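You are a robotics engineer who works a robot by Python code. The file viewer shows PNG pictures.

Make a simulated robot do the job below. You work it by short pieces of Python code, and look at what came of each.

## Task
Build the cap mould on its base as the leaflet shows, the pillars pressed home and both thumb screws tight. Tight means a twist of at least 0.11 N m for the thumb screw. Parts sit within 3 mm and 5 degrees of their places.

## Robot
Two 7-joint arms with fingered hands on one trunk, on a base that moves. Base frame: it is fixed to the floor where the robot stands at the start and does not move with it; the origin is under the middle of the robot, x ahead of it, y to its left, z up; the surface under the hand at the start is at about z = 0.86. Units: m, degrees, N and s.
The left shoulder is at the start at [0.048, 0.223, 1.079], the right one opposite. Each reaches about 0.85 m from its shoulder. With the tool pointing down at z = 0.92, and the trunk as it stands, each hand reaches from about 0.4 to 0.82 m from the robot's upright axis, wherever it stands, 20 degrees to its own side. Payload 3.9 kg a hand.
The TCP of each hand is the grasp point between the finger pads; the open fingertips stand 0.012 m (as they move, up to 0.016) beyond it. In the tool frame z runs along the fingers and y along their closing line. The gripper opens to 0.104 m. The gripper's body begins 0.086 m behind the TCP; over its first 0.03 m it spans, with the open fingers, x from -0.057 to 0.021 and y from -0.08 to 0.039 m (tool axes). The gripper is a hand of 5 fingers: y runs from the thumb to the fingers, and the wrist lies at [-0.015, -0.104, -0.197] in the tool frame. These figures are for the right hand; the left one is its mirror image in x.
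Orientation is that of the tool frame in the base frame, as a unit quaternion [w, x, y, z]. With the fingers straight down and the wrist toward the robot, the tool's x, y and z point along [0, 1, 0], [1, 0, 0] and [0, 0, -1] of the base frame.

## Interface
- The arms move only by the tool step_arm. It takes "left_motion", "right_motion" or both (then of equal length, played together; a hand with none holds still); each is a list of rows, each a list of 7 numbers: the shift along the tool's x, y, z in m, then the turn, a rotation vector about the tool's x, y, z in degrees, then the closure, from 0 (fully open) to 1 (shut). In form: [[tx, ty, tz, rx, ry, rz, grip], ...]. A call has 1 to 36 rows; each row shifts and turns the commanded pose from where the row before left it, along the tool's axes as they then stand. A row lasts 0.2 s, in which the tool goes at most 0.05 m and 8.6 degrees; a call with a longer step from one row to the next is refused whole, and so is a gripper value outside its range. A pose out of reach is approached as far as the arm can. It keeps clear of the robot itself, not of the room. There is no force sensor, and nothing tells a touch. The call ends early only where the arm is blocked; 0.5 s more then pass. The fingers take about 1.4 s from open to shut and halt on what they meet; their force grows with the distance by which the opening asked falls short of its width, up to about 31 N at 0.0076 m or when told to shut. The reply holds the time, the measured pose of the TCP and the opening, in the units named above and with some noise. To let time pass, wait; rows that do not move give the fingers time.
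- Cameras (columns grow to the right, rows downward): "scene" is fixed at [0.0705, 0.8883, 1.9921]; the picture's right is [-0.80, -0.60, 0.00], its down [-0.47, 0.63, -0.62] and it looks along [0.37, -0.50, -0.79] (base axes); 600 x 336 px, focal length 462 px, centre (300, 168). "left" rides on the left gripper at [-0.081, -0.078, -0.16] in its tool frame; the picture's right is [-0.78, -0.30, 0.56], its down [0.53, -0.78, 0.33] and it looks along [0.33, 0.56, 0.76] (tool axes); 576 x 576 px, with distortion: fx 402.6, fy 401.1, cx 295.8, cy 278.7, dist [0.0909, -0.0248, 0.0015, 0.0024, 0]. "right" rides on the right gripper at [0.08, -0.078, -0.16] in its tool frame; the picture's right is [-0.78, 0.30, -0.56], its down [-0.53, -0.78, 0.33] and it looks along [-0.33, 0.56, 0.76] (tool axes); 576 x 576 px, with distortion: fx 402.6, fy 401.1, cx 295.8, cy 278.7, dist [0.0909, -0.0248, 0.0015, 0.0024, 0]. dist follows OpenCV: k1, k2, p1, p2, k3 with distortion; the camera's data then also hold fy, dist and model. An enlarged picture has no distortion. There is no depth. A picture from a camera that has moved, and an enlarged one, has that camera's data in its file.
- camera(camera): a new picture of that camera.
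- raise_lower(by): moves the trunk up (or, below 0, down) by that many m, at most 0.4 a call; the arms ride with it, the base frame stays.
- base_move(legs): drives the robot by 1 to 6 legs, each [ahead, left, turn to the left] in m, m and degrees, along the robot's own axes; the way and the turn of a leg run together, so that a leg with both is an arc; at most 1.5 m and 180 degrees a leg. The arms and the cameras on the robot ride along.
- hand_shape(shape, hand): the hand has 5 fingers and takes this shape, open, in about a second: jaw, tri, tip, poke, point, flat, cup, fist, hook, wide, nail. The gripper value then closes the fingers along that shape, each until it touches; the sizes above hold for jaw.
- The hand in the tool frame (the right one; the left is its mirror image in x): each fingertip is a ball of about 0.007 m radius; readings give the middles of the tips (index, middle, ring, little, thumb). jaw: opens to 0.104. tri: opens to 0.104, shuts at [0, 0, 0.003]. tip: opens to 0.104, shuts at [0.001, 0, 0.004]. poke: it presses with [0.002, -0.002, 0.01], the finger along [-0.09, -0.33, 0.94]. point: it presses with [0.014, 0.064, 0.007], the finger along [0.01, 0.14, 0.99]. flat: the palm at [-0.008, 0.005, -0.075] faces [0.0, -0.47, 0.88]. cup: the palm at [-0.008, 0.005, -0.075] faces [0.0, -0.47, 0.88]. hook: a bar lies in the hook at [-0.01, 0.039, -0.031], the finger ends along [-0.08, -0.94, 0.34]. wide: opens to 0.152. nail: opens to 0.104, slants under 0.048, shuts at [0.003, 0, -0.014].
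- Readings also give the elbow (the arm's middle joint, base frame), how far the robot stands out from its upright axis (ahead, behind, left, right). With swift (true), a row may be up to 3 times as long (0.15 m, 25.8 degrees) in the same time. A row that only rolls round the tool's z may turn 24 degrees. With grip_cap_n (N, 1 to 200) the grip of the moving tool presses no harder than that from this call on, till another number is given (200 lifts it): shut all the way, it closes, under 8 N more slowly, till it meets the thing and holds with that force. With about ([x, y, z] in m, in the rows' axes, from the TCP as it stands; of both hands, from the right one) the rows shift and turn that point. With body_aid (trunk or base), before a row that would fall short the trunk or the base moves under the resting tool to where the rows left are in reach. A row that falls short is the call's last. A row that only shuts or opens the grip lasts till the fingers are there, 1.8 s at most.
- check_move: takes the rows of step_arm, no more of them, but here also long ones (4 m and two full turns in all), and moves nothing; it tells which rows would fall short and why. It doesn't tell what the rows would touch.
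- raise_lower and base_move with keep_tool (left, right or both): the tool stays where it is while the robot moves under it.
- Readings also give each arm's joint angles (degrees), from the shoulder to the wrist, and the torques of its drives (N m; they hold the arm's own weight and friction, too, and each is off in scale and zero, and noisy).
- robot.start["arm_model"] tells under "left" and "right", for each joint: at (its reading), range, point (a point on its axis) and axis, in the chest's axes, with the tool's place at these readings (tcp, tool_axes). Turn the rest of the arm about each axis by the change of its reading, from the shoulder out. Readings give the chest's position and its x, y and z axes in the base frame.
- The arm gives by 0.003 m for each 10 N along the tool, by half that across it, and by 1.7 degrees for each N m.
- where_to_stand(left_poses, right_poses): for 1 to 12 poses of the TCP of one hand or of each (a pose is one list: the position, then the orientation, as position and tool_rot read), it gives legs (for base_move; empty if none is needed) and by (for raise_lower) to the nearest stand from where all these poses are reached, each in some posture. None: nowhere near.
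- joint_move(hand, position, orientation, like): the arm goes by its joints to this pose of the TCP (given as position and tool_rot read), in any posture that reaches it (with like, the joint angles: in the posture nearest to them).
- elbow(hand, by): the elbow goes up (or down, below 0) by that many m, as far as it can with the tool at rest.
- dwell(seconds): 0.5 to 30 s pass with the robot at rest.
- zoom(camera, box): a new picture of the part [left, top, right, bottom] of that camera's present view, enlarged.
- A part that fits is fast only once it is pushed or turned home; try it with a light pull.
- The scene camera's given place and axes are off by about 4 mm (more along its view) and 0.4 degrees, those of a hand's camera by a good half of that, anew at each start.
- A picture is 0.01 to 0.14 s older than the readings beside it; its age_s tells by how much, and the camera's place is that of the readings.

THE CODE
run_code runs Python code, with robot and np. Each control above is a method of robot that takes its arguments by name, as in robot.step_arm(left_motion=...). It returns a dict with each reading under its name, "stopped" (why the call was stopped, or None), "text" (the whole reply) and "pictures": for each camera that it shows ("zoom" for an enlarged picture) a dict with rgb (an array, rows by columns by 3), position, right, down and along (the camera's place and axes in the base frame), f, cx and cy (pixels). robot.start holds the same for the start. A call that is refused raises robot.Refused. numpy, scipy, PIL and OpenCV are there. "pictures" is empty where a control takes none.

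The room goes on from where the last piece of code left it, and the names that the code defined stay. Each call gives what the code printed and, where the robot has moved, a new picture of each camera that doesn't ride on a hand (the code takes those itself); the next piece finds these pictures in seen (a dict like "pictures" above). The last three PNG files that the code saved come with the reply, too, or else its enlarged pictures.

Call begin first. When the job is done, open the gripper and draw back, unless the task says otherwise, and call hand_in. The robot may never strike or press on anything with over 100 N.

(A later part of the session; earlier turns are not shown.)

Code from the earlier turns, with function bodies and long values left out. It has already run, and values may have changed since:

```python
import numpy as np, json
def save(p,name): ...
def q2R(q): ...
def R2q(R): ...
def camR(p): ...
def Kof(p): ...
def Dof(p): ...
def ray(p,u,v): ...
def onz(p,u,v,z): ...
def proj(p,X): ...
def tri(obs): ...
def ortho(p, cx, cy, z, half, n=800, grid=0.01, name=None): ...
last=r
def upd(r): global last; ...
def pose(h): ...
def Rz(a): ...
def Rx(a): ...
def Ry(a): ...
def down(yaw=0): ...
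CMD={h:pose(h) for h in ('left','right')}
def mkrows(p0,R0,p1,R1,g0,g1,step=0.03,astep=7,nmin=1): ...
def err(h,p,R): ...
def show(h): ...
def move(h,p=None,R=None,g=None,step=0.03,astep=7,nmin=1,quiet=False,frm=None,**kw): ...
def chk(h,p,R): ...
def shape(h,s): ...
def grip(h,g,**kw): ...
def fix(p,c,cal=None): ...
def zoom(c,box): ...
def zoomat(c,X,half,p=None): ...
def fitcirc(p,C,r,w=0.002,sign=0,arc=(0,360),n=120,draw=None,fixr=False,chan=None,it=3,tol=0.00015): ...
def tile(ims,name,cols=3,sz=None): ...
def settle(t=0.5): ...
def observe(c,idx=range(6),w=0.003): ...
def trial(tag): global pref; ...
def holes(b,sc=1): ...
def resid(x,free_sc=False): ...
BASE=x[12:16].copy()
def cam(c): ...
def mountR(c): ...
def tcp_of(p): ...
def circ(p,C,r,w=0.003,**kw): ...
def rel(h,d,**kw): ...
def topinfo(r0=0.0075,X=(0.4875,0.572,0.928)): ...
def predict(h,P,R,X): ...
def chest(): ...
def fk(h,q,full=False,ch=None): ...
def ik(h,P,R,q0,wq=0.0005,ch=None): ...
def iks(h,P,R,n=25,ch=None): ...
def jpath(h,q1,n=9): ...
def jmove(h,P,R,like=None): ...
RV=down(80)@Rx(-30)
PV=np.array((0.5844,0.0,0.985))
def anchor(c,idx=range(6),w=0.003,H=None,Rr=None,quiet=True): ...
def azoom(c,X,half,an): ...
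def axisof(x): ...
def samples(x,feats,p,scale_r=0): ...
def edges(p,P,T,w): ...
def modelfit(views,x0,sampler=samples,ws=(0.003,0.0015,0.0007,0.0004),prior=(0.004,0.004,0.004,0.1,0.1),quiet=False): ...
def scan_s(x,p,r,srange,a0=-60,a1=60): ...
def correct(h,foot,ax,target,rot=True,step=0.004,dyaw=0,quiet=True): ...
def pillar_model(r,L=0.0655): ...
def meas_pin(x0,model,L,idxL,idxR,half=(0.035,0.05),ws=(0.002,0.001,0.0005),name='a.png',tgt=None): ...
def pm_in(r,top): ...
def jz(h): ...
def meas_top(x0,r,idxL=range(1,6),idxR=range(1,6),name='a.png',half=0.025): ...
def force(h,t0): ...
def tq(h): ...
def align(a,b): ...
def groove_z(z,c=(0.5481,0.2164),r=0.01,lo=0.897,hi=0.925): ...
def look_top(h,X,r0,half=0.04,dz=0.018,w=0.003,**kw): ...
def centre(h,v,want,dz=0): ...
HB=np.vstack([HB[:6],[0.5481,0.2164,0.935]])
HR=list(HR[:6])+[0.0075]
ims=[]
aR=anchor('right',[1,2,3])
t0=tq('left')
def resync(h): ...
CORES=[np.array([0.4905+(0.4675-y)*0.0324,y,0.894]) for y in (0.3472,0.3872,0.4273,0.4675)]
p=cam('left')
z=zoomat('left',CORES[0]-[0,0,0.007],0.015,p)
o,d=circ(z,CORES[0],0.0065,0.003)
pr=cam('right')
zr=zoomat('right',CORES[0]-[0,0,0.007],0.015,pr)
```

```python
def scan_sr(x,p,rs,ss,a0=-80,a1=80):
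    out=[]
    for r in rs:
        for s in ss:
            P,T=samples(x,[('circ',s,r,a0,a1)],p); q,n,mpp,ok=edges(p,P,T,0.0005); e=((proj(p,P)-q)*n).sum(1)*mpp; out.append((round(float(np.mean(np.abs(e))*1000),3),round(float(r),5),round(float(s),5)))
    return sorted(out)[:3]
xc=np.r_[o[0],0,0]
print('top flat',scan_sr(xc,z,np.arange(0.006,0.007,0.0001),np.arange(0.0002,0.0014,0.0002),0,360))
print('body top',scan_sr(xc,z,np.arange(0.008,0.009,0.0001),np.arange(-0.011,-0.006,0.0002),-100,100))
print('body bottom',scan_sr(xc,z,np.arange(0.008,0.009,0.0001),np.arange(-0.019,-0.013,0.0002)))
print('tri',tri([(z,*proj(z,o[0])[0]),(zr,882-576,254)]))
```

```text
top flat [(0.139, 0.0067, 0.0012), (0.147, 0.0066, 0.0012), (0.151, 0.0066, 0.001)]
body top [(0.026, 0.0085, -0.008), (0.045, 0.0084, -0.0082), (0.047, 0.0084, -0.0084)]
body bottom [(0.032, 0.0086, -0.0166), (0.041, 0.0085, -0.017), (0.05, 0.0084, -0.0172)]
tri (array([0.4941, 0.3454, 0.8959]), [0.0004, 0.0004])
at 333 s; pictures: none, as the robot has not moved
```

```python
for c in CORES: c[2]=0.8948
def look_core(X):
    p=cam('left'); z=zoomat('left',X-[0,0,0.005],0.025,p); o,d=circ(z,X,0.0073,0.003,fixr=True); t,R=tcp_of(z); v=R.T@(o[0]-t)
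    print('core',o[0],'inl %.2f'%o[2],'tool',(v*1000).round(2),'tcp',t,'read',pose('left')[0]); return v,d
grip('left',0.68); settle()
X=CORES[0]; v,d0=look_core(X)
centre('left',v,(0,-0.0008),-0.022); v,d1=look_core(X)
centre('left',v,(0,-0.0008),-(v[2]+0.0015)); v,d2=look_core(X)
pr=cam('right'); zr=zoomat('right',X,0.015,pr)
tile([d0,d1,d2,zr],'a.png',2)
```

```text
grip 0.68 gap 0.0342 [[-0.0078, 0.024, 0.004], [0.0095, 0.0233, 0.0032], [0.025, -0.0063, -0.0546], [0.0365, -0.0078, -0.0621], [-0.0003, -0.0236, 0.0032]]
core [0.4943 0.3456 0.8948] inl 0.91 tool [-0.14  0.86 34.19] tcp [0.4936 0.346  0.929 ] read [0.4936 0.3469 0.9308]
core [0.4938 0.3467 0.8948] inl 0.86 tool [-0.24  0.13 12.51] tcp [0.4938 0.347  0.9073] read [0.4945 0.3465 0.9079]
core [0.4941 0.346  0.8948] inl 0.88 tool [-0.2  -0.66 -1.91] tcp [0.4948 0.346  0.8929] read [0.4947 0.3464 0.894 ]
at 338 s; pictures: scene, a.png
```

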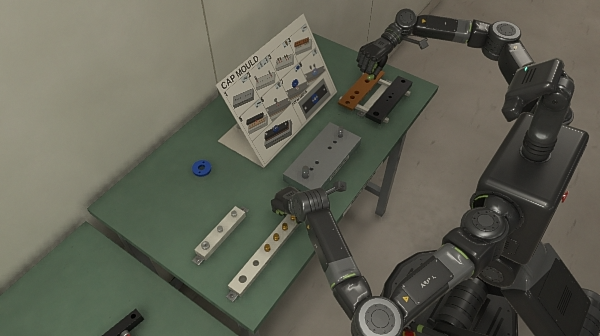

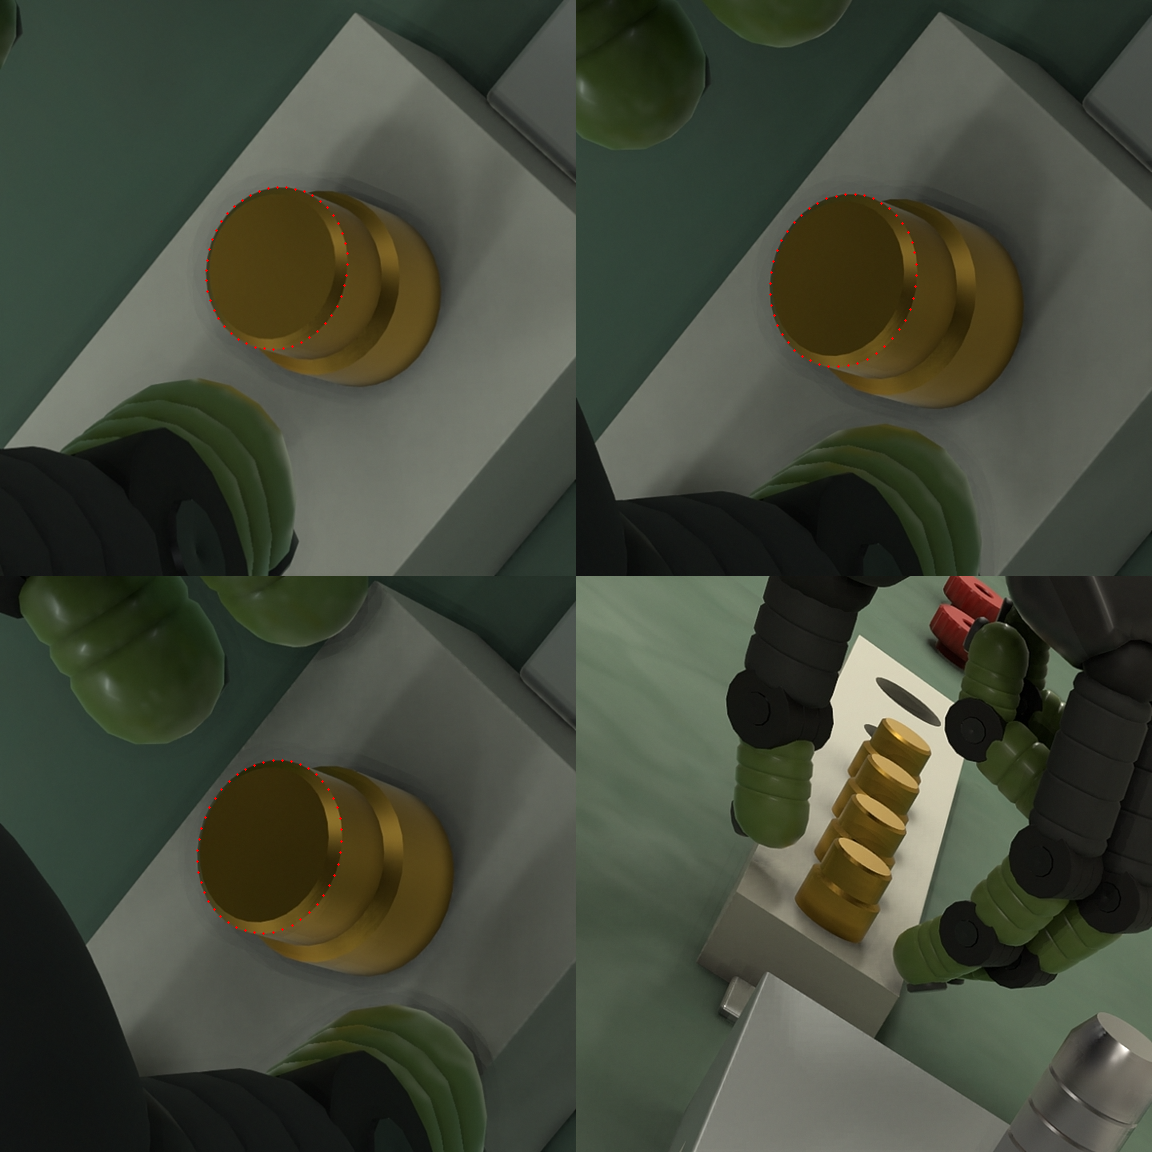

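```python
grip('left',1.0,grip_cap_n=6); settle(); v,d0=look_core(X); pr=cam('right'); z0=zoomat('right',X,0.015,pr)
rel('left',(0,0,0.02),step=0.003); settle(); v,d1=look_core(X+[0,0,0.02]); pr=cam('right'); z1=zoomat('right',X+[0,0,0.015],0.015,pr)
print(last['left_fingertips'])
tile([d0,z0,d1,z1],'a.png',2)
```

```text
grip 1.0 gap 0.0087 [[-0.0086, 0.0082, 0.0036], [0.0091, 0.0102, 0.0039], [0.0248, -0.0063, -0.0569], [0.0358, -0.0082, -0.0632], [0.0001, -0.015, 0.0029]]
core [0.4951 0.3481 0.8948] inl 0.71 tool [ 0.62 -0.44 -0.86] tcp [0.4953 0.3474 0.8939] read [0.4957 0.346  0.8947]
left p [0.4971 0.3463 0.9147] err mm [0.4 0.3 1.7] deg [ 0.07 -0.09  0.05] gap 0.0088 J [89.1, 77.5, -74.1, 109.9, 82.5, -61.7, 13.8]
core [0.4934 0.3471 0.9148] inl 0.52 tool [-0.44 -1.83 -2.29] tcp [0.4953 0.3469 0.9125] read [0.497  0.3465 0.9147]
[[-0.0078, 0.0071, 0.0033], [0.0082, 0.0111, 0.0031], [0.0248, -0.0036, -0.0654], [0.0373, -0.006, -0.0702], [-0.0001, -0.0138, 0.002]]
at 342 s; pictures: scene, a.png
```

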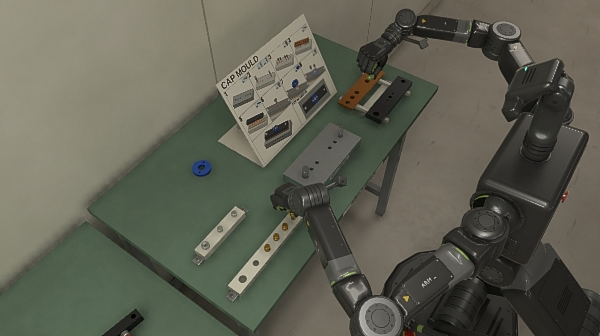

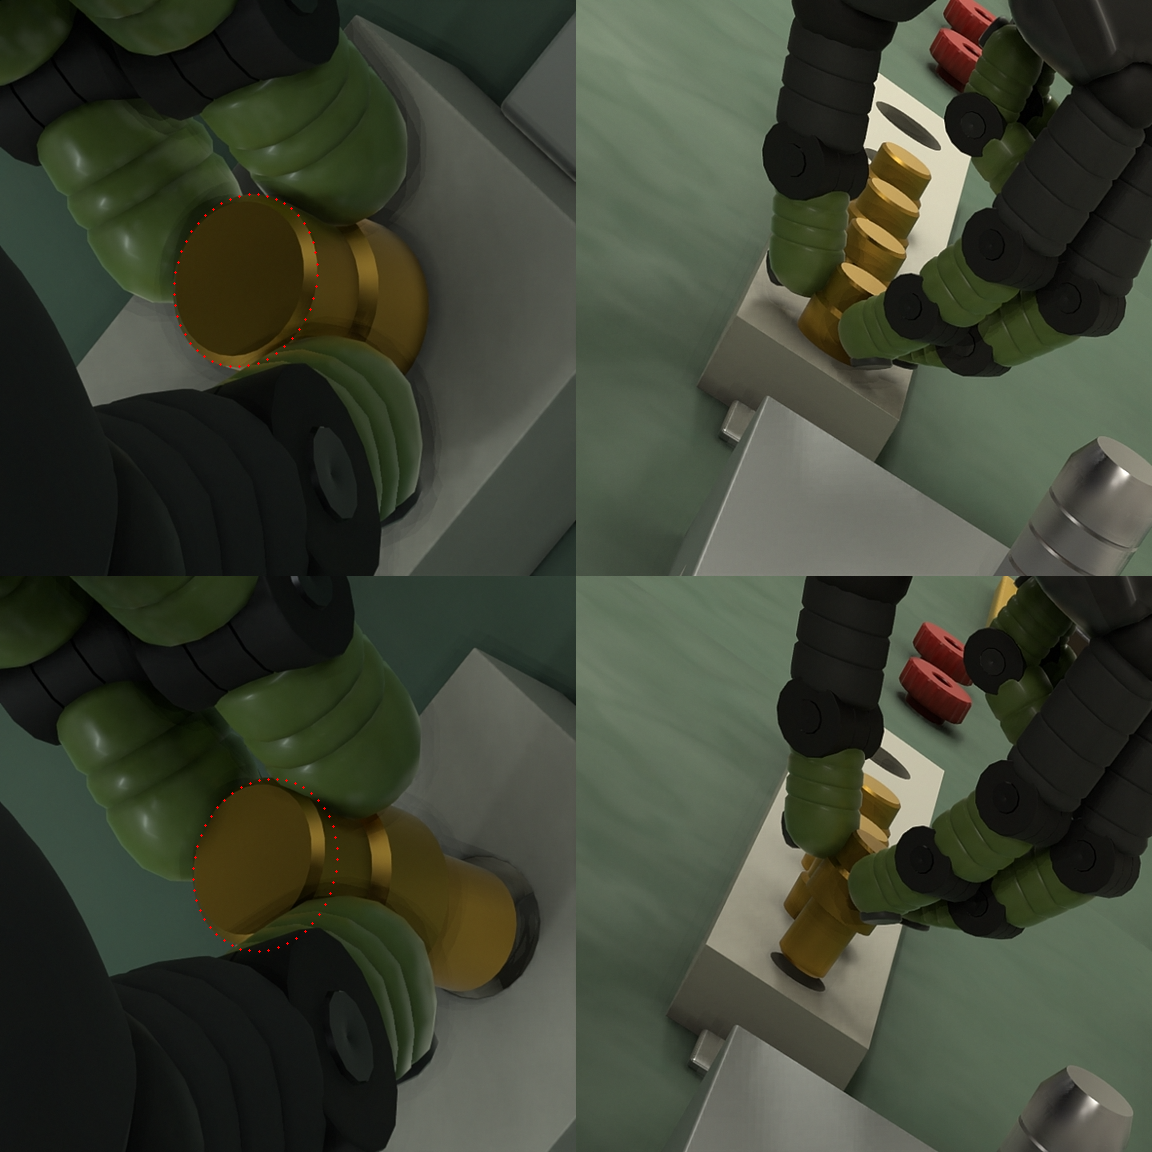

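```python
move('left',(0.497,0.346,0.985),step=0.012,quiet=True)
move('left',(0.549,0.182,0.985),down(-15),step=0.02,quiet=True)
move('right',PV+[-0.02,-0.06,0.0],RV,quiet=True)
move('left',(0.549,0.182,0.95),step=0.01); settle()
HB=np.vstack([HB[:7],[0.5545,0.0205,0.935]]); HR=list(HR[:7])+[0.0055]
aL=anchor('left',[1,2,3,4,6,7],quiet=False); aR=anchor('right',[1,2,3,4,6,7],quiet=False)
t,R=tcp_of(aL[1]); zL=azoom('left',t-[0,0,0.015],0.025,aL); zR=azoom('right',t-[0,0,0.015],0.03,aR)
tile([aL[1],aR[1]],'b.png'); tile([zL,zR],'a.png'); print(t)
```

```text
left p [0.5482 0.1839 0.9516] err mm [-0.8  1.9  1.6] deg [0.18 0.14 0.3 ] gap 0.0087 J [96.0, 49.7, -75.3, 106.8, 68.3, -75.7, 42.8]
anchor left [1, 2, 3, 4, 7] [-1.2827  0.7375  1.3566] [-0.0698  0.0027 -0.0565] res 0.05119759909649329
anchor right [1, 2, 3, 4, 7] [0.9881 0.0563 0.2843] [ 0.0387 -0.0294 -0.0292] res 0.09173516025686597
[0.5482 0.1817 0.9506]
at 350 s; pictures: scene, b.png, a.png
```

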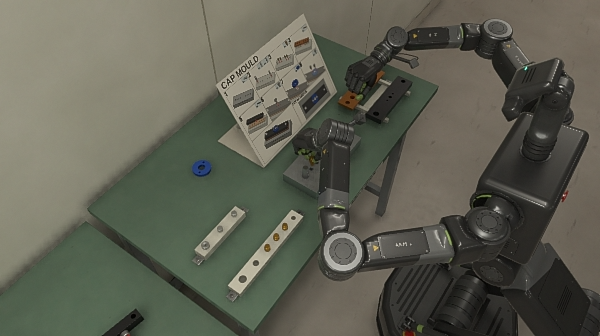

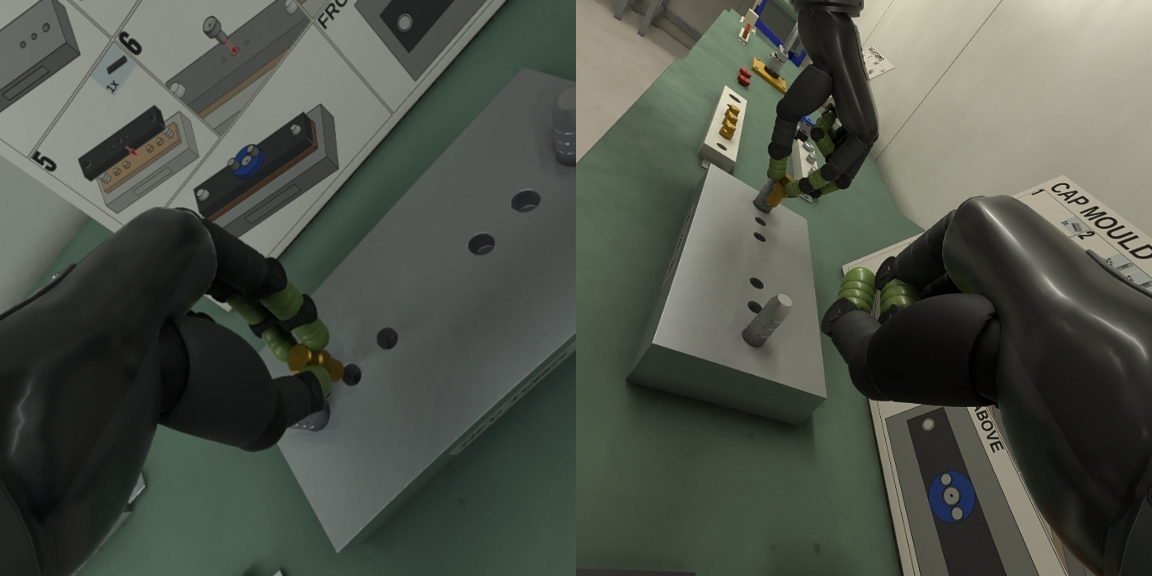

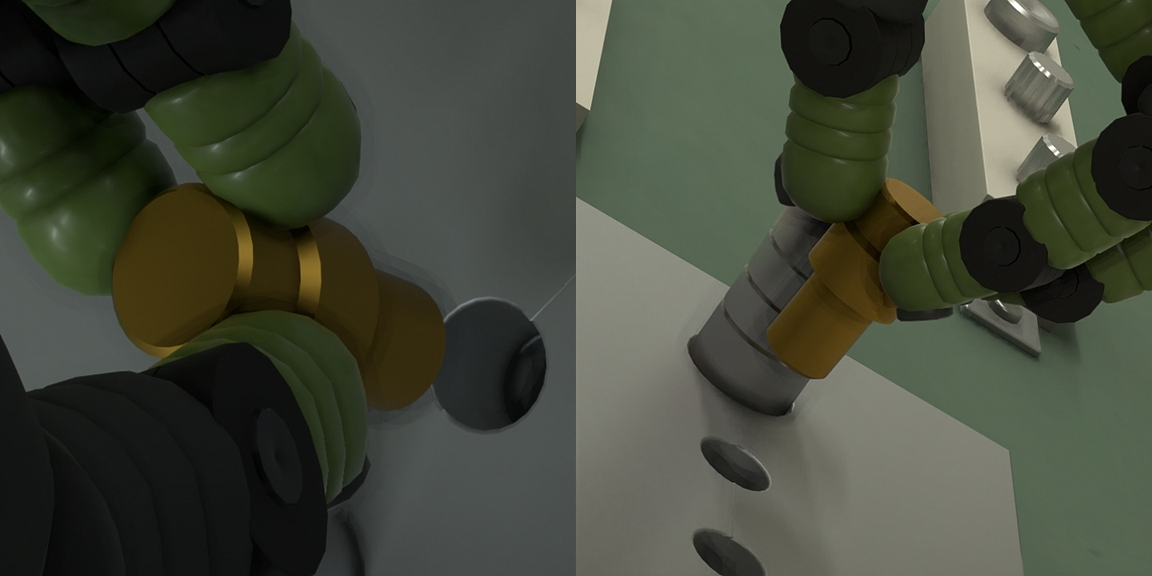

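```python
T0,_=tri([(zL,183,272),(zR,914-576,208)]); B0,_=tri([(zL,393,350),(zR,800-576,353)]); a=T0-B0; print(T0,B0,np.linalg.norm(a),_)
cL=[('circ',0,0.0073,0,360),('circ',-0.008,0.0085,-30,50),('circ',-0.017,0.0085,-40,70),('sil',-0.030,-0.025,0.006)]
cR=[('circ',-0.017,0.0085,-85,85),('sil',-0.030,-0.021,0.006),('sil',-0.016,-0.010,0.0085)]
x,ims=modelfit([(zL,cL),(zR,cR)],np.r_[T0,a[0]/a[2],a[1]/a[2]],ws=(0.002,0.001,0.0006,0.0004),prior=(0.004,0.004,0.004,0.2,0.2))
for p in (zL,zR): print(scan_sr(x,p,np.arange(0.0056,0.0064,0.0001),np.arange(-0.035,-0.029,0.0002)))
tile(ims,'a.png')
```

```text
[0.5486 0.1847 0.9505] [0.5467 0.1841 0.9184] 0.03211174320453791 [0.0006, 0.0006]
fit [0.5489 0.1848 0.9505] tilt deg [4.02 1.15] inl [0.65, 0.88]
[(0.027, 0.0059, -0.0322), (0.029, 0.006, -0.032), (0.047, 0.0061, -0.0318)]
[(0.094, 0.0061, -0.0292), (0.111, 0.0062, -0.0292), (0.12, 0.0056, -0.0326)]
at 350 s; pictures: a.png
```

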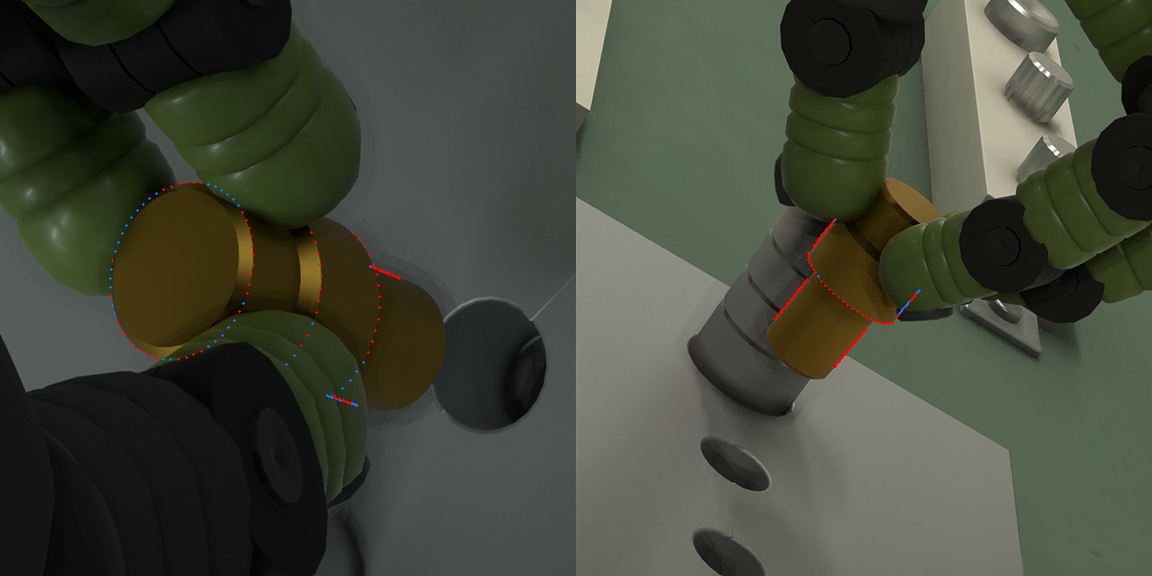

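```python
cL=[('circ',0,0.0073,-50,300),('circ',-0.008,0.0085,-20,50),('circ',-0.017,0.0085,-30,70),('sil',-0.031,-0.026,0.006,(1,)),('circ',-0.032,0.006,-70,85)]
cR=[('circ',-0.017,0.0085,-85,85),('sil',-0.031,-0.021,0.006),('sil',-0.016,-0.010,0.0085)]
LC=0.033
def meas_core(x0,iL,iR,tgt,name='a.png',ws=(0.002,0.001,0.0005)): return meas_pin(x0,(cL,cR),LC,iL,iR,half=(0.025,0.03),ws=ws,name=name,tgt=tgt)
def servo_core(x,foot,hole,iL,iR):
    for k,hgt in enumerate((0.008,0.003,0.002,0.002)):
        tgt=hole+[0,0,hgt]; tl=np.degrees(np.linalg.norm(x[3:]))
        if k>=2: tgt[:2]=foot[:2]+(hole-foot)[:2]*0.6
        correct('left',foot,axisof(x),tgt,rot=tl>0.8)
        x,foot=meas_core(np.r_[tgt+[0,0,LC],0,0],iL,iR,hole)
        if k>=1 and np.linalg.norm((foot-hole)[:2])<0.00045 and np.degrees(np.linalg.norm(x[3:]))<1.2: break
    return x,foot
foot=x[:3]-LC*axisof(x)
x,foot=servo_core(x,foot,HB[1],[2,3,4,7],[2,3,4,7])
```

```text
fit [0.5487 0.1836 0.9353] tilt deg [ 0.14 -0.15] inl [0.69, 0.79]
   foot-target mm [-0.49 -0.69  7.58]
fit [0.549  0.1845 0.9306] tilt deg [0.25 1.36] inl [0.48, 0.69]
   foot-target mm [-0.26 -0.74  2.84]
fit [0.5493 0.1844 0.9304] tilt deg [-0.24  0.47] inl [0.52, 0.66]
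   foot-target mm [ 0.34 -0.28  2.62]
at 354 s; pictures: scene, a.png
```

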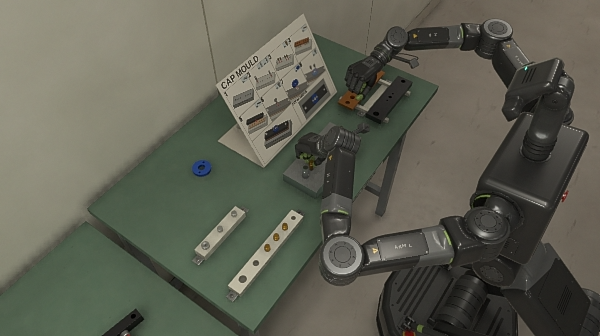

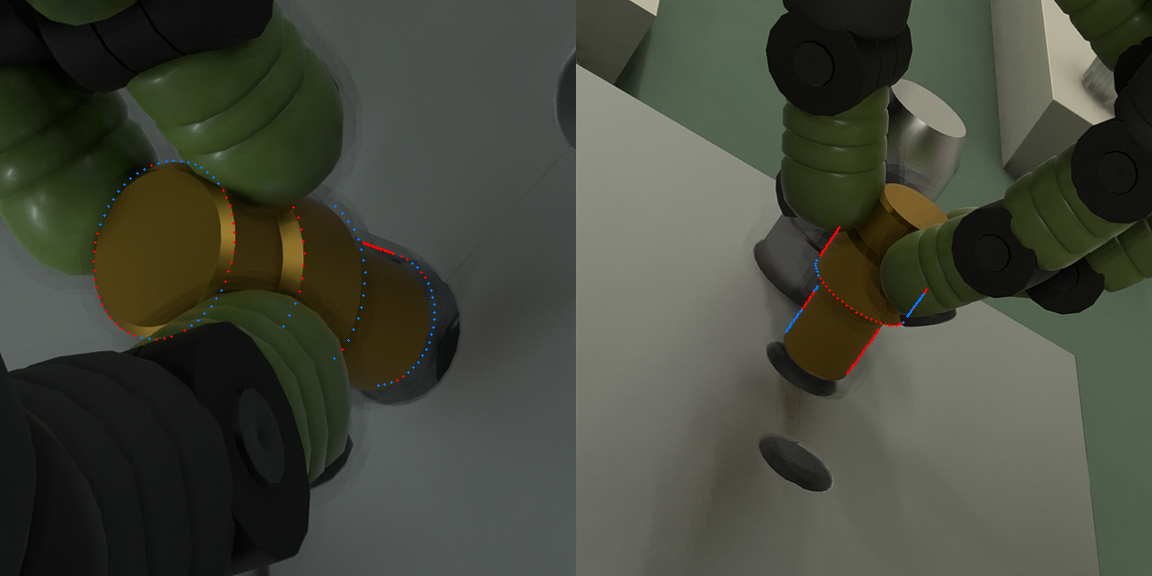

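```python
cL2=[('circ',0,0.0073,-50,300),('circ',-0.008,0.0085,-20,50),('circ',-0.017,0.0085,-30,70)]
cR2=[('circ',-0.017,0.0085,-85,85),('sil',-0.016,-0.010,0.0085),('circ',0,0.0073,-80,-10)]
def lower_core(x,hole,iL,iR):
    t0=tq('left')
    for k in range(8):
        rem=x[2]-0.017-hole[2]
        if rem<0.0005: break
        dz=min(0.006 if k else 0.0055,rem+0.0005)
        rel('left',(0,0,-dz),step=0.0015,quiet=True); settle()
        x0=x.copy(); x0[2]-=min(dz,rem)
        x,foot=meas_pin(x0,(cL2,cR2),0.017,iL,iR,half=(0.025,0.03),ws=(0.002,0.001,0.0005),tgt=hole); F=force('left',t0); print('   F',F.round(1))
        if x[2]-x0[2]>0.0016 or F[2]>5: print('blocked'); break
    return x
x=lower_core(x,HB[1],[2,3,4,7],[2,3,4,7])
```

```text
fit [0.5487 0.1844 0.9243] tilt deg [-0.82 -0.83] inl [0.55, 0.74]
   foot-target mm [-0.16  0.21 12.5 ]
   F [-0.4 -0.8  0.4]
fit [0.5493 0.1843 0.9185] tilt deg [-0.48 -0.55] inl [0.56, 0.6]
   foot-target mm [ 0.29 -0.    6.71]
   F [-0.8  0.1  0.2]
fit [0.5485 0.1847 0.9122] tilt deg [-2.01  0.2 ] inl [0.49, 0.63]
   foot-target mm [-0.05  0.21  0.49]
   F [ 0.5 -1.   0.3]
at 359 s; pictures: scene, a.png
```

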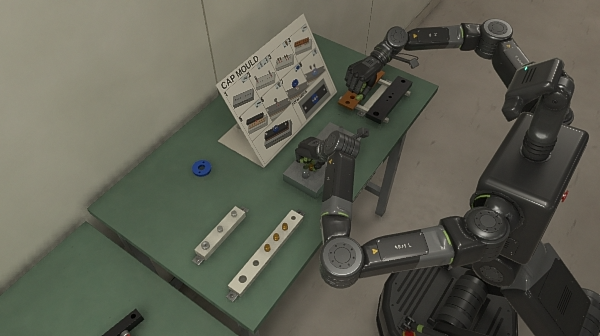

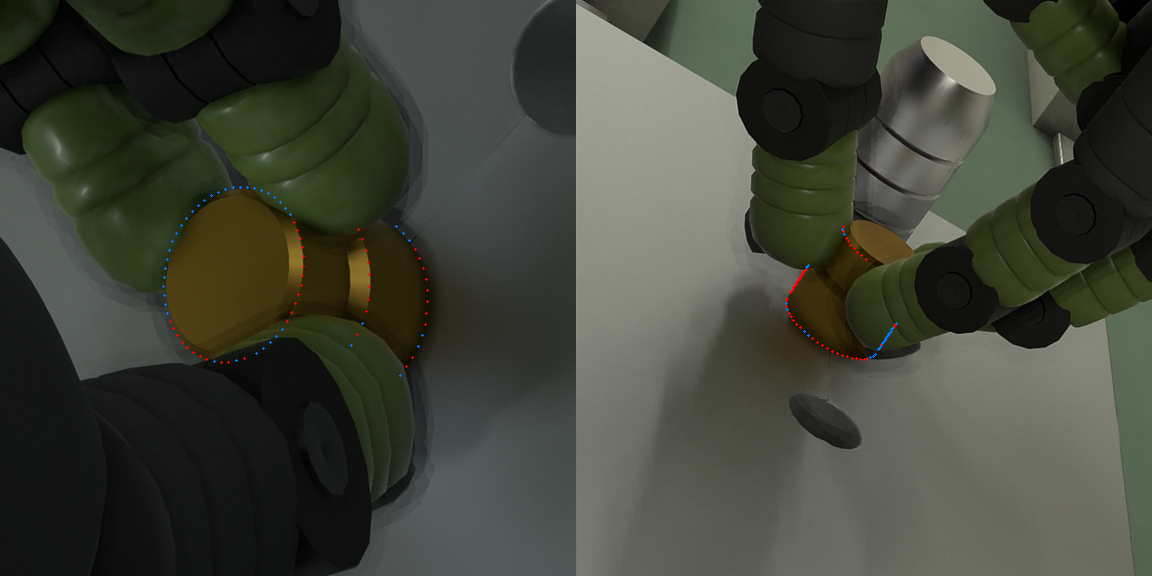

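```python
def release_core(hole,iL,iR):
    t0=tq('left'); rel('left',(0,0,-0.003),step=0.001,quiet=True); settle(); print('F',force('left',t0).round(1)); rel('left',(0,0,0.0015),quiet=True)
    grip('left',0.70); rel('left',(0,0,0.035),step=0.008,quiet=True); settle()
    full=[('circ',0,0.0073,0,360),('circ',-0.008,0.0085,-80,80),('circ',-0.017,0.0085,-80,80)]
    x,foot=meas_pin(np.r_[hole+[0,0,0.017],0,0],(full,full),0.017,iL,iR,half=(0.025,0.03),tgt=hole,name='b.png')
    rel('left',(0,0,0.04),step=0.02,quiet=True)
def pick_core(X,zoff=0.0005,want=(-0.0002,-0.0008)):
    move('left',np.r_[X[:2],0.985],down(-20),quiet=True); move('left',X+[0,0,0.03],step=0.015,quiet=True); settle()
    v,d0=look_core(X); centre('left',v,want,-(v[2]-0.012)); v,d1=look_core(X)
    centre('left',v,want,-(v[2]-zoff)); v,d2=look_core(X)
    if np.linalg.norm(v[:2]-want)>0.0008: centre('left',v*0.7+0.3*np.r_[want,0],want); v,d2=look_core(X)
    grip('left',1.0,grip_cap_n=6); settle(); v,d3=look_core(X)
    rel('left',(0,0,0.021),step=0.003,quiet=True); settle(); v,d4=look_core(X+[0,0,0.021]); print(last['left_fingertips'])
    tile([d2,d3,d4],'c.png',3,450)
release_core(HB[1],[2,3,4,7],[2,3,4,6,7])
pick_core(CORES[1])
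```

```text
F [-2.   0.2  3.9]
grip 0.7 gap 0.0338 [[-0.0079, 0.0228, 0.0029], [0.0088, 0.0238, 0.0036], [0.0247, -0.0078, -0.0558], [0.0374, -0.0079, -0.0623], [0.0001, -0.024, 0.0023]]
fit [0.549  0.1847 0.9118] tilt deg [-0.48 -0.37] inl [0.83, 0.69]
   foot-target mm [-0.01  0.4   0.05]
core [0.4935 0.3872 0.8948] inl 0.91 tool [-0.2   2.45 29.62] tcp [0.4912 0.3883 0.9244] read [0.4908 0.3884 0.926 ]
core [0.4924 0.3863 0.8948] inl 0.91 tool [-0.05 -1.25 11.79] tcp [0.4936 0.386  0.9066] read [0.4948 0.3863 0.9087]
core [0.494  0.3868 0.8948] inl 0.89 tool [ 0.22 -0.7   0.6 ] tcp [0.4946 0.3864 0.8954] read [0.494  0.3854 0.8969]
grip 1.0 gap 0.0079 [[-0.0091, 0.0085, 0.0053], [0.0091, 0.0112, 0.0036], [0.0247, -0.0078, -0.0558], [0.0374, -0.0079, -0.0623], [0.0008, -0.0158, 0.0028]]
core [0.4949 0.3876 0.8948] inl 0.62 tool [ 1.48 -0.14  0.82] tcp [0.4945 0.3861 0.8956] read [0.494  0.3852 0.8971]
core [0.4942 0.3868 0.9158] inl 0.57 tool [ 1.31 -0.76  0.35] tcp [0.4944 0.3853 0.9162] read [0.4935 0.3862 0.9166]
[[-0.008, 0.0061, 0.0043], [0.0077, 0.0101, 0.0045], [0.0256, -0.0059, -0.0621], [0.0364, -0.0071, -0.0682], [-0.0002, -0.0147, 0.0031]]
at 377 s; pictures: scene, b.png, c.png
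```

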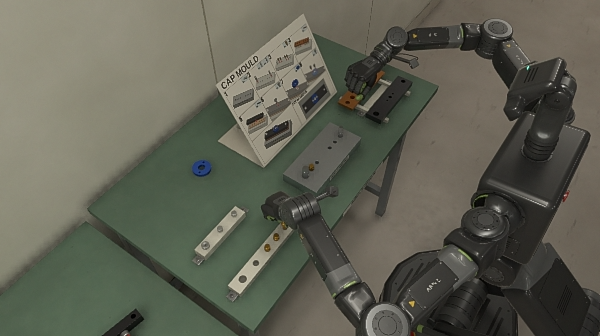

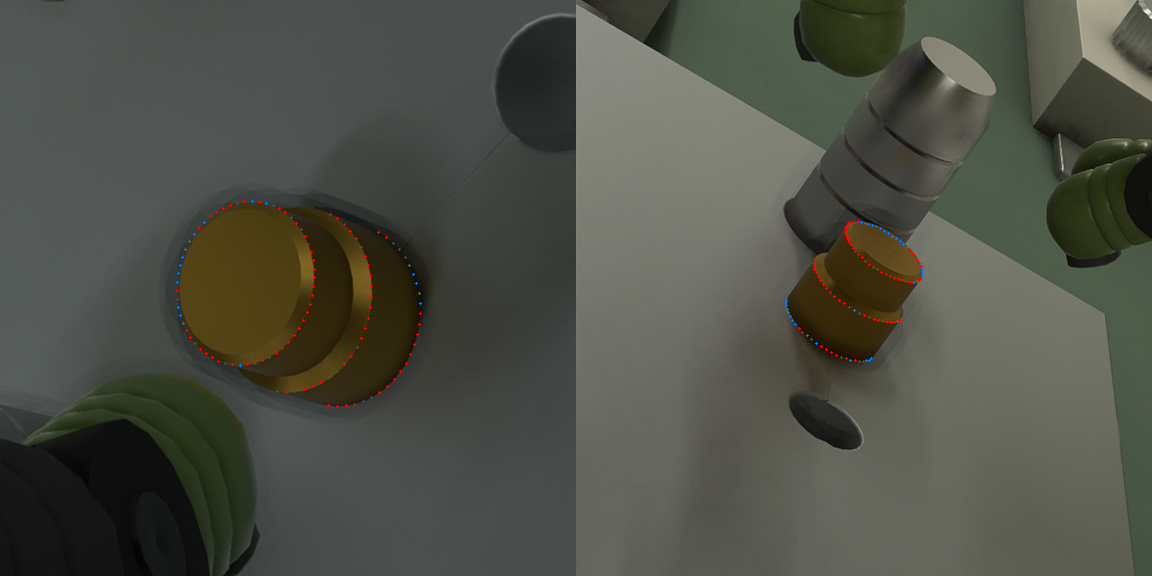

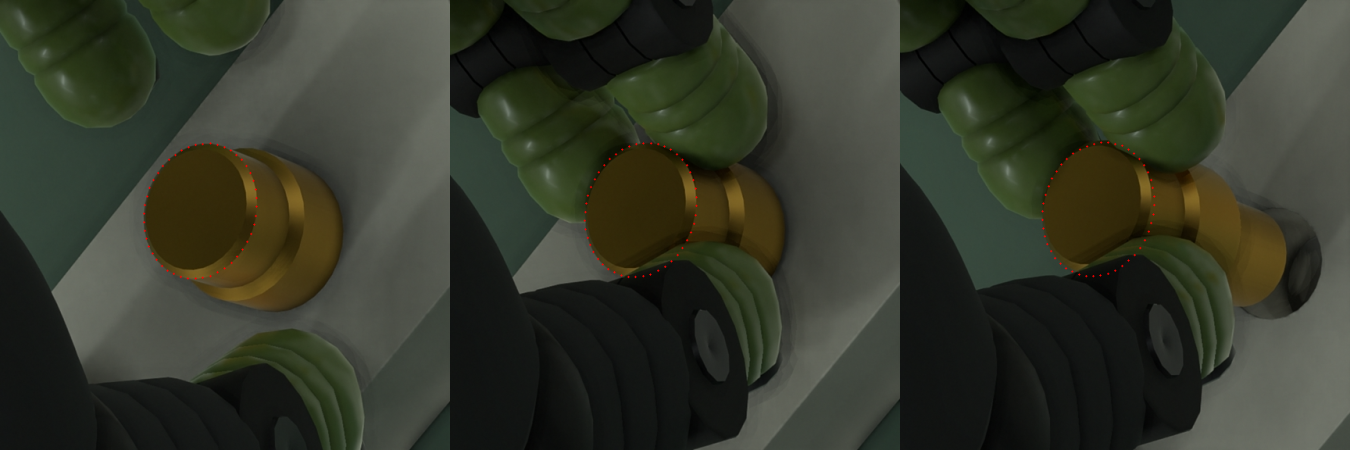

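```python
def carry_core(hole,iL,iR,yaw=-15):
    move('left',np.r_[CMD['left'][0][:2],0.985],step=0.012,quiet=True)
    move('left',np.r_[hole[:2]+[0,-0.001],0.985],down(yaw),step=0.02,quiet=True)
    move('left',np.r_[hole[:2]+[0,-0.001],0.945],step=0.01,quiet=True); settle()
    aL=anchor('left',iL,quiet=False); aR=anchor('right',iR,quiet=False)
    t,R=tcp_of(aL[1]); t=t+(fix(aL[1],'left',aL[0])['position']-aL[1]['position'])
    return meas_core(np.r_[t+R@[0.0012,-0.0005,0.0005],0.04,0.0],iL,iR,hole,ws=(0.003,0.002,0.001,0.0005),name='b.png')
x,foot=carry_core(HB[2],[2,3,4,7],[2,3,4,6,7])
x,foot=servo_core(x,foot,HB[2],[3,4,7],[3,4,7])
```

```text
anchor left [2, 3, 4, 7] [-1.4446 -0.8047 -0.3411] [-0.0158  0.0139 -0.0633] res 0.032789592074527314
anchor right [2, 3, 7] [ 0.9515 -0.0685  0.1747] [ 0.0102 -0.0296  0.0196] res 0.07100885973717203
fit [0.5495 0.1554 0.9449] tilt deg [ 1.06 -1.71] inl [0.77, 0.6]
   foot-target mm [-1.19  1.95 17.16]
fit [0.5507 0.1547 0.9368] tilt deg [ 0.75 -0.27] inl [0.72, 0.73]
   foot-target mm [0.12 0.4  9.05]
fit [0.5504 0.1542 0.9305] tilt deg [0.71 0.94] inl [0.49, 0.71]
   foot-target mm [-0.14 -0.8   2.8 ]
fit [0.5501 0.1538 0.9299] tilt deg [0.17 0.44] inl [0.49, 0.72]
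   foot-target mm [-0.15 -0.89  2.18]
fit [0.5505 0.1547 0.9296] tilt deg [0.1  0.36] inl [0.47, 0.72]
   foot-target mm [0.32 0.08 1.87]
at 389 s; pictures: scene, b.png, a.png
```

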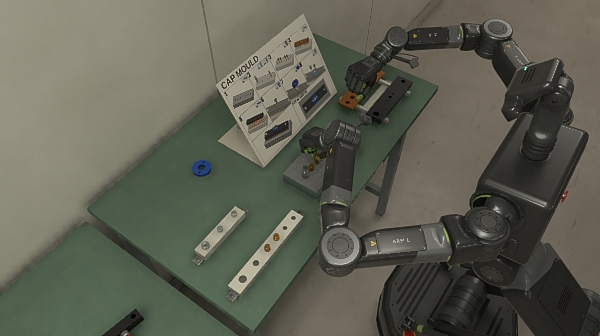

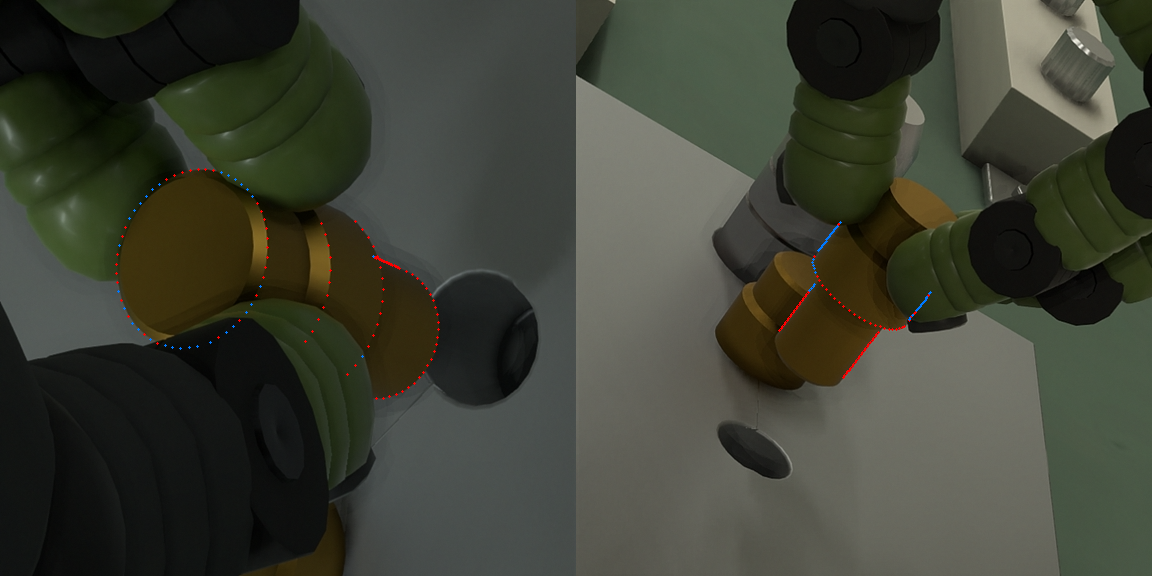

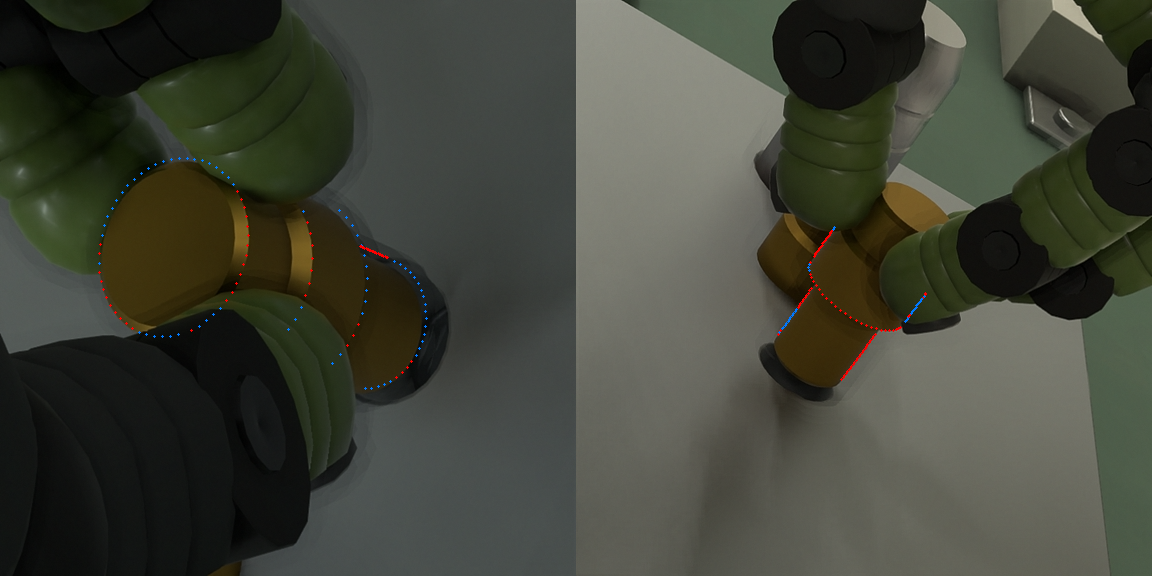

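```python
cL=[('circ',0,0.0073,-50,300),('circ',-0.008,0.0085,-20,50),('circ',-0.017,0.0085,-30,70),('circ',-0.032,0.006,-70,75)]
x,foot=meas_core(x,[3,4,7],[3,4,7],HB[2],name='b.png')
x=lower_core(x,HB[2],[3,4,7],[3,4,7])
```

```text
fit [0.5506 0.1548 0.9295] tilt deg [ 0.04 -0.85] inl [0.61, 0.77]
   foot-target mm [0.44 0.83 1.75]
fit [0.5504 0.1538 0.9245] tilt deg [ 0.   -0.88] inl [0.53, 0.83]
   foot-target mm [ 0.27 -0.33 12.77]
   F [-1.2  0.7 -0.1]
fit [0.5501 0.1541 0.9184] tilt deg [-0.69 -0.21] inl [0.44, 0.69]
   foot-target mm [ 0.18 -0.29  6.68]
   F [ 0.7 -0.8 -0.9]
fit [0.5501 0.1545 0.9122] tilt deg [-0.94  0.12] inl [0.49, 0.52]
   foot-target mm [ 0.31 -0.01  0.41]
   F [ 0.6 -0.9  0.4]
at 394 s; pictures: scene, b.png, a.png
```

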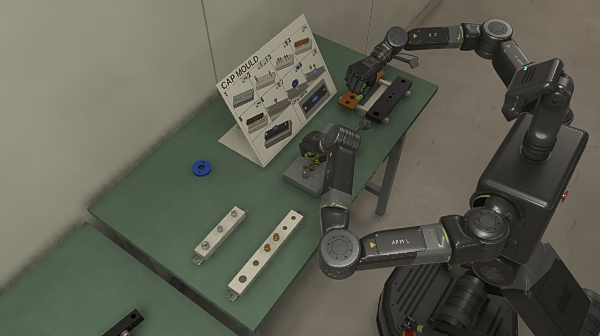

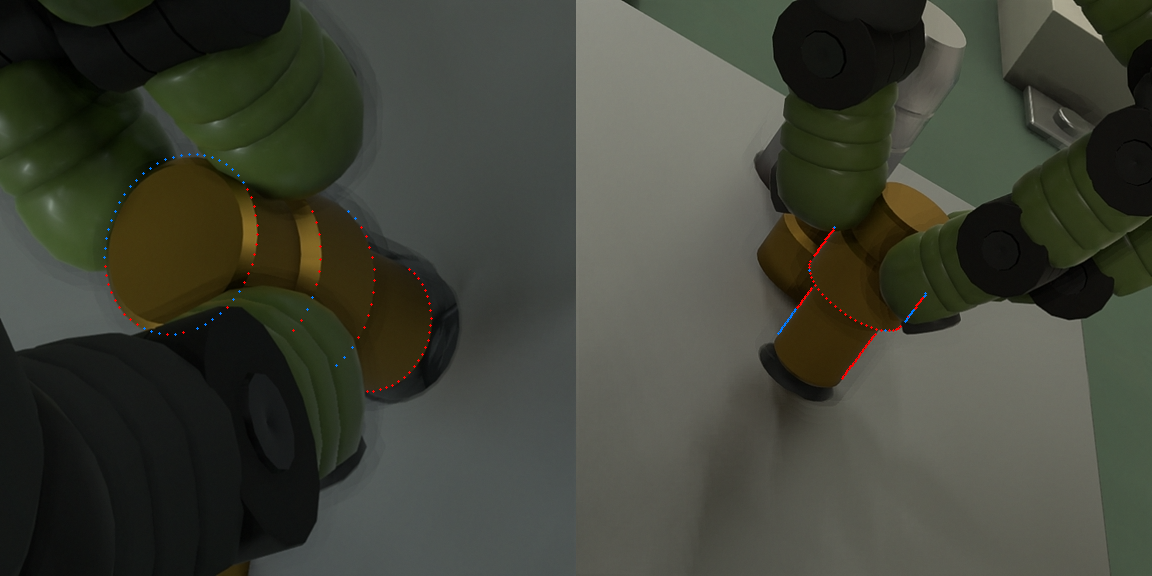

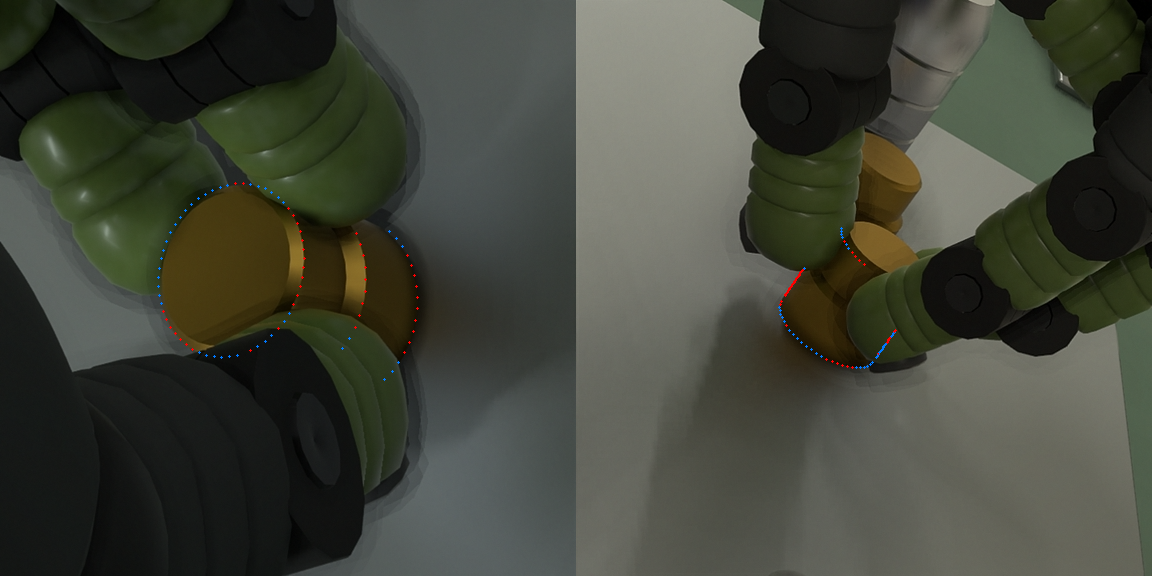

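```python
release_core(HB[2],[3,4,7],[3,4,6,7])
move('right',PV+[-0.06,-0.14,0.0],down(70)@Rx(-30),quiet=True)
move('left',(0.52,0.2,1.02),down(-30),quiet=True); settle()
ab=np.radians(BASE[3]); EX=np.array([np.cos(ab),np.sin(ab),0]); EY=np.array([-np.sin(ab),np.cos(ab),0]); BC=BASE[:3].copy()
def linef(A,B,n=24): 
    A=np.array(A);B=np.array(B); return np.linspace(A,B,n),np.tile((B-A)/np.linalg.norm(B-A),(n,1))
def circf(C,r,n=48):
    t=np.linspace(0,2*np.pi,n,endpoint=False); return np.array(C)+r*np.c_[np.cos(t),np.sin(t),0*t],np.c_[-np.sin(t),np.cos(t),0*t]
def cornerf(sx,sy,hx=0.06,hy=0.13,C=None,l=0.025):
    K=(BC if C is None else C)+sx*hx*EX+sy*hy*EY; a=linef(K-sx*EX*0.002,K-sx*EX*l); b=linef(K-sy*EY*0.002,K-sy*EY*l)
    return np.vstack([a[0],b[0]]),np.vstack([a[1],b[1]])
for c in ('left','right'):
    an=anchor(c,[3,4,6,7],quiet=False)
    for sx in (1,-1):
        for sy in (1,-1):
            P,T=cornerf(sx,sy); z=zoomat(c,P.mean(0),0.025,an[1])
            if z is None: continue
            z=fix(z,c,an[0]); q,n,mpp,ok=edges(z,P,T,0.0015); W=np.array([onz(z,u,v,BC[2]) for u,v in q])-BC
            print(c,sx,sy,'y edge %.2f sd %.2f'%(np.median(W[:24]@EY)*1000,(W[:24]@EY).std()*1000),'x edge %.2f sd %.2f'%(np.median(W[24:]@EX)*1000,(W[24:]@EX).std()*1000))
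    save(an[1],c+'.png')
```

```text
F [-0.   0.6  3.2]
grip 0.7 gap 0.0325 [[-0.0083, 0.0226, 0.0041], [0.0086, 0.0231, 0.0035], [0.024, -0.0058, -0.0568], [0.037, -0.0081, -0.0626], [0.0002, -0.0239, 0.003]]
fit [0.5504 0.1545 0.9118] tilt deg [-0.53 -0.32] inl [0.95, 0.65]
   foot-target mm [0.41 0.14 0.04]
anchor left [3, 4, 6, 7] [ 0.4948 -0.1204  0.4077] [ 0.0034  0.0521 -0.0081] res 0.04428478248112886
left 1 1 y edge 129.88 sd 0.05 x edge 59.59 sd 0.03
left 1 -1 y edge -129.98 sd 0.02 x edge 59.62 sd 0.01
left -1 1 y edge 129.87 sd 0.01 x edge -59.76 sd 0.01
anchor right [3, 4, 6, 7] [ 1.0232  0.2508 -0.0322] [ 0.0532 -0.1097 -0.0573] res 0.0348280451788117
right 1 1 y edge 130.05 sd 0.02 x edge 59.66 sd 0.01
right 1 -1 y edge -130.01 sd 0.85 x edge 59.65 sd 1.03
right -1 1 y edge 130.02 sd 0.03 x edge -59.83 sd 0.03
right -1 -1 y edge -130.17 sd 0.02 x edge -59.82 sd 0.01
at 404 s; pictures: scene, b.png, left.png, right.png
```

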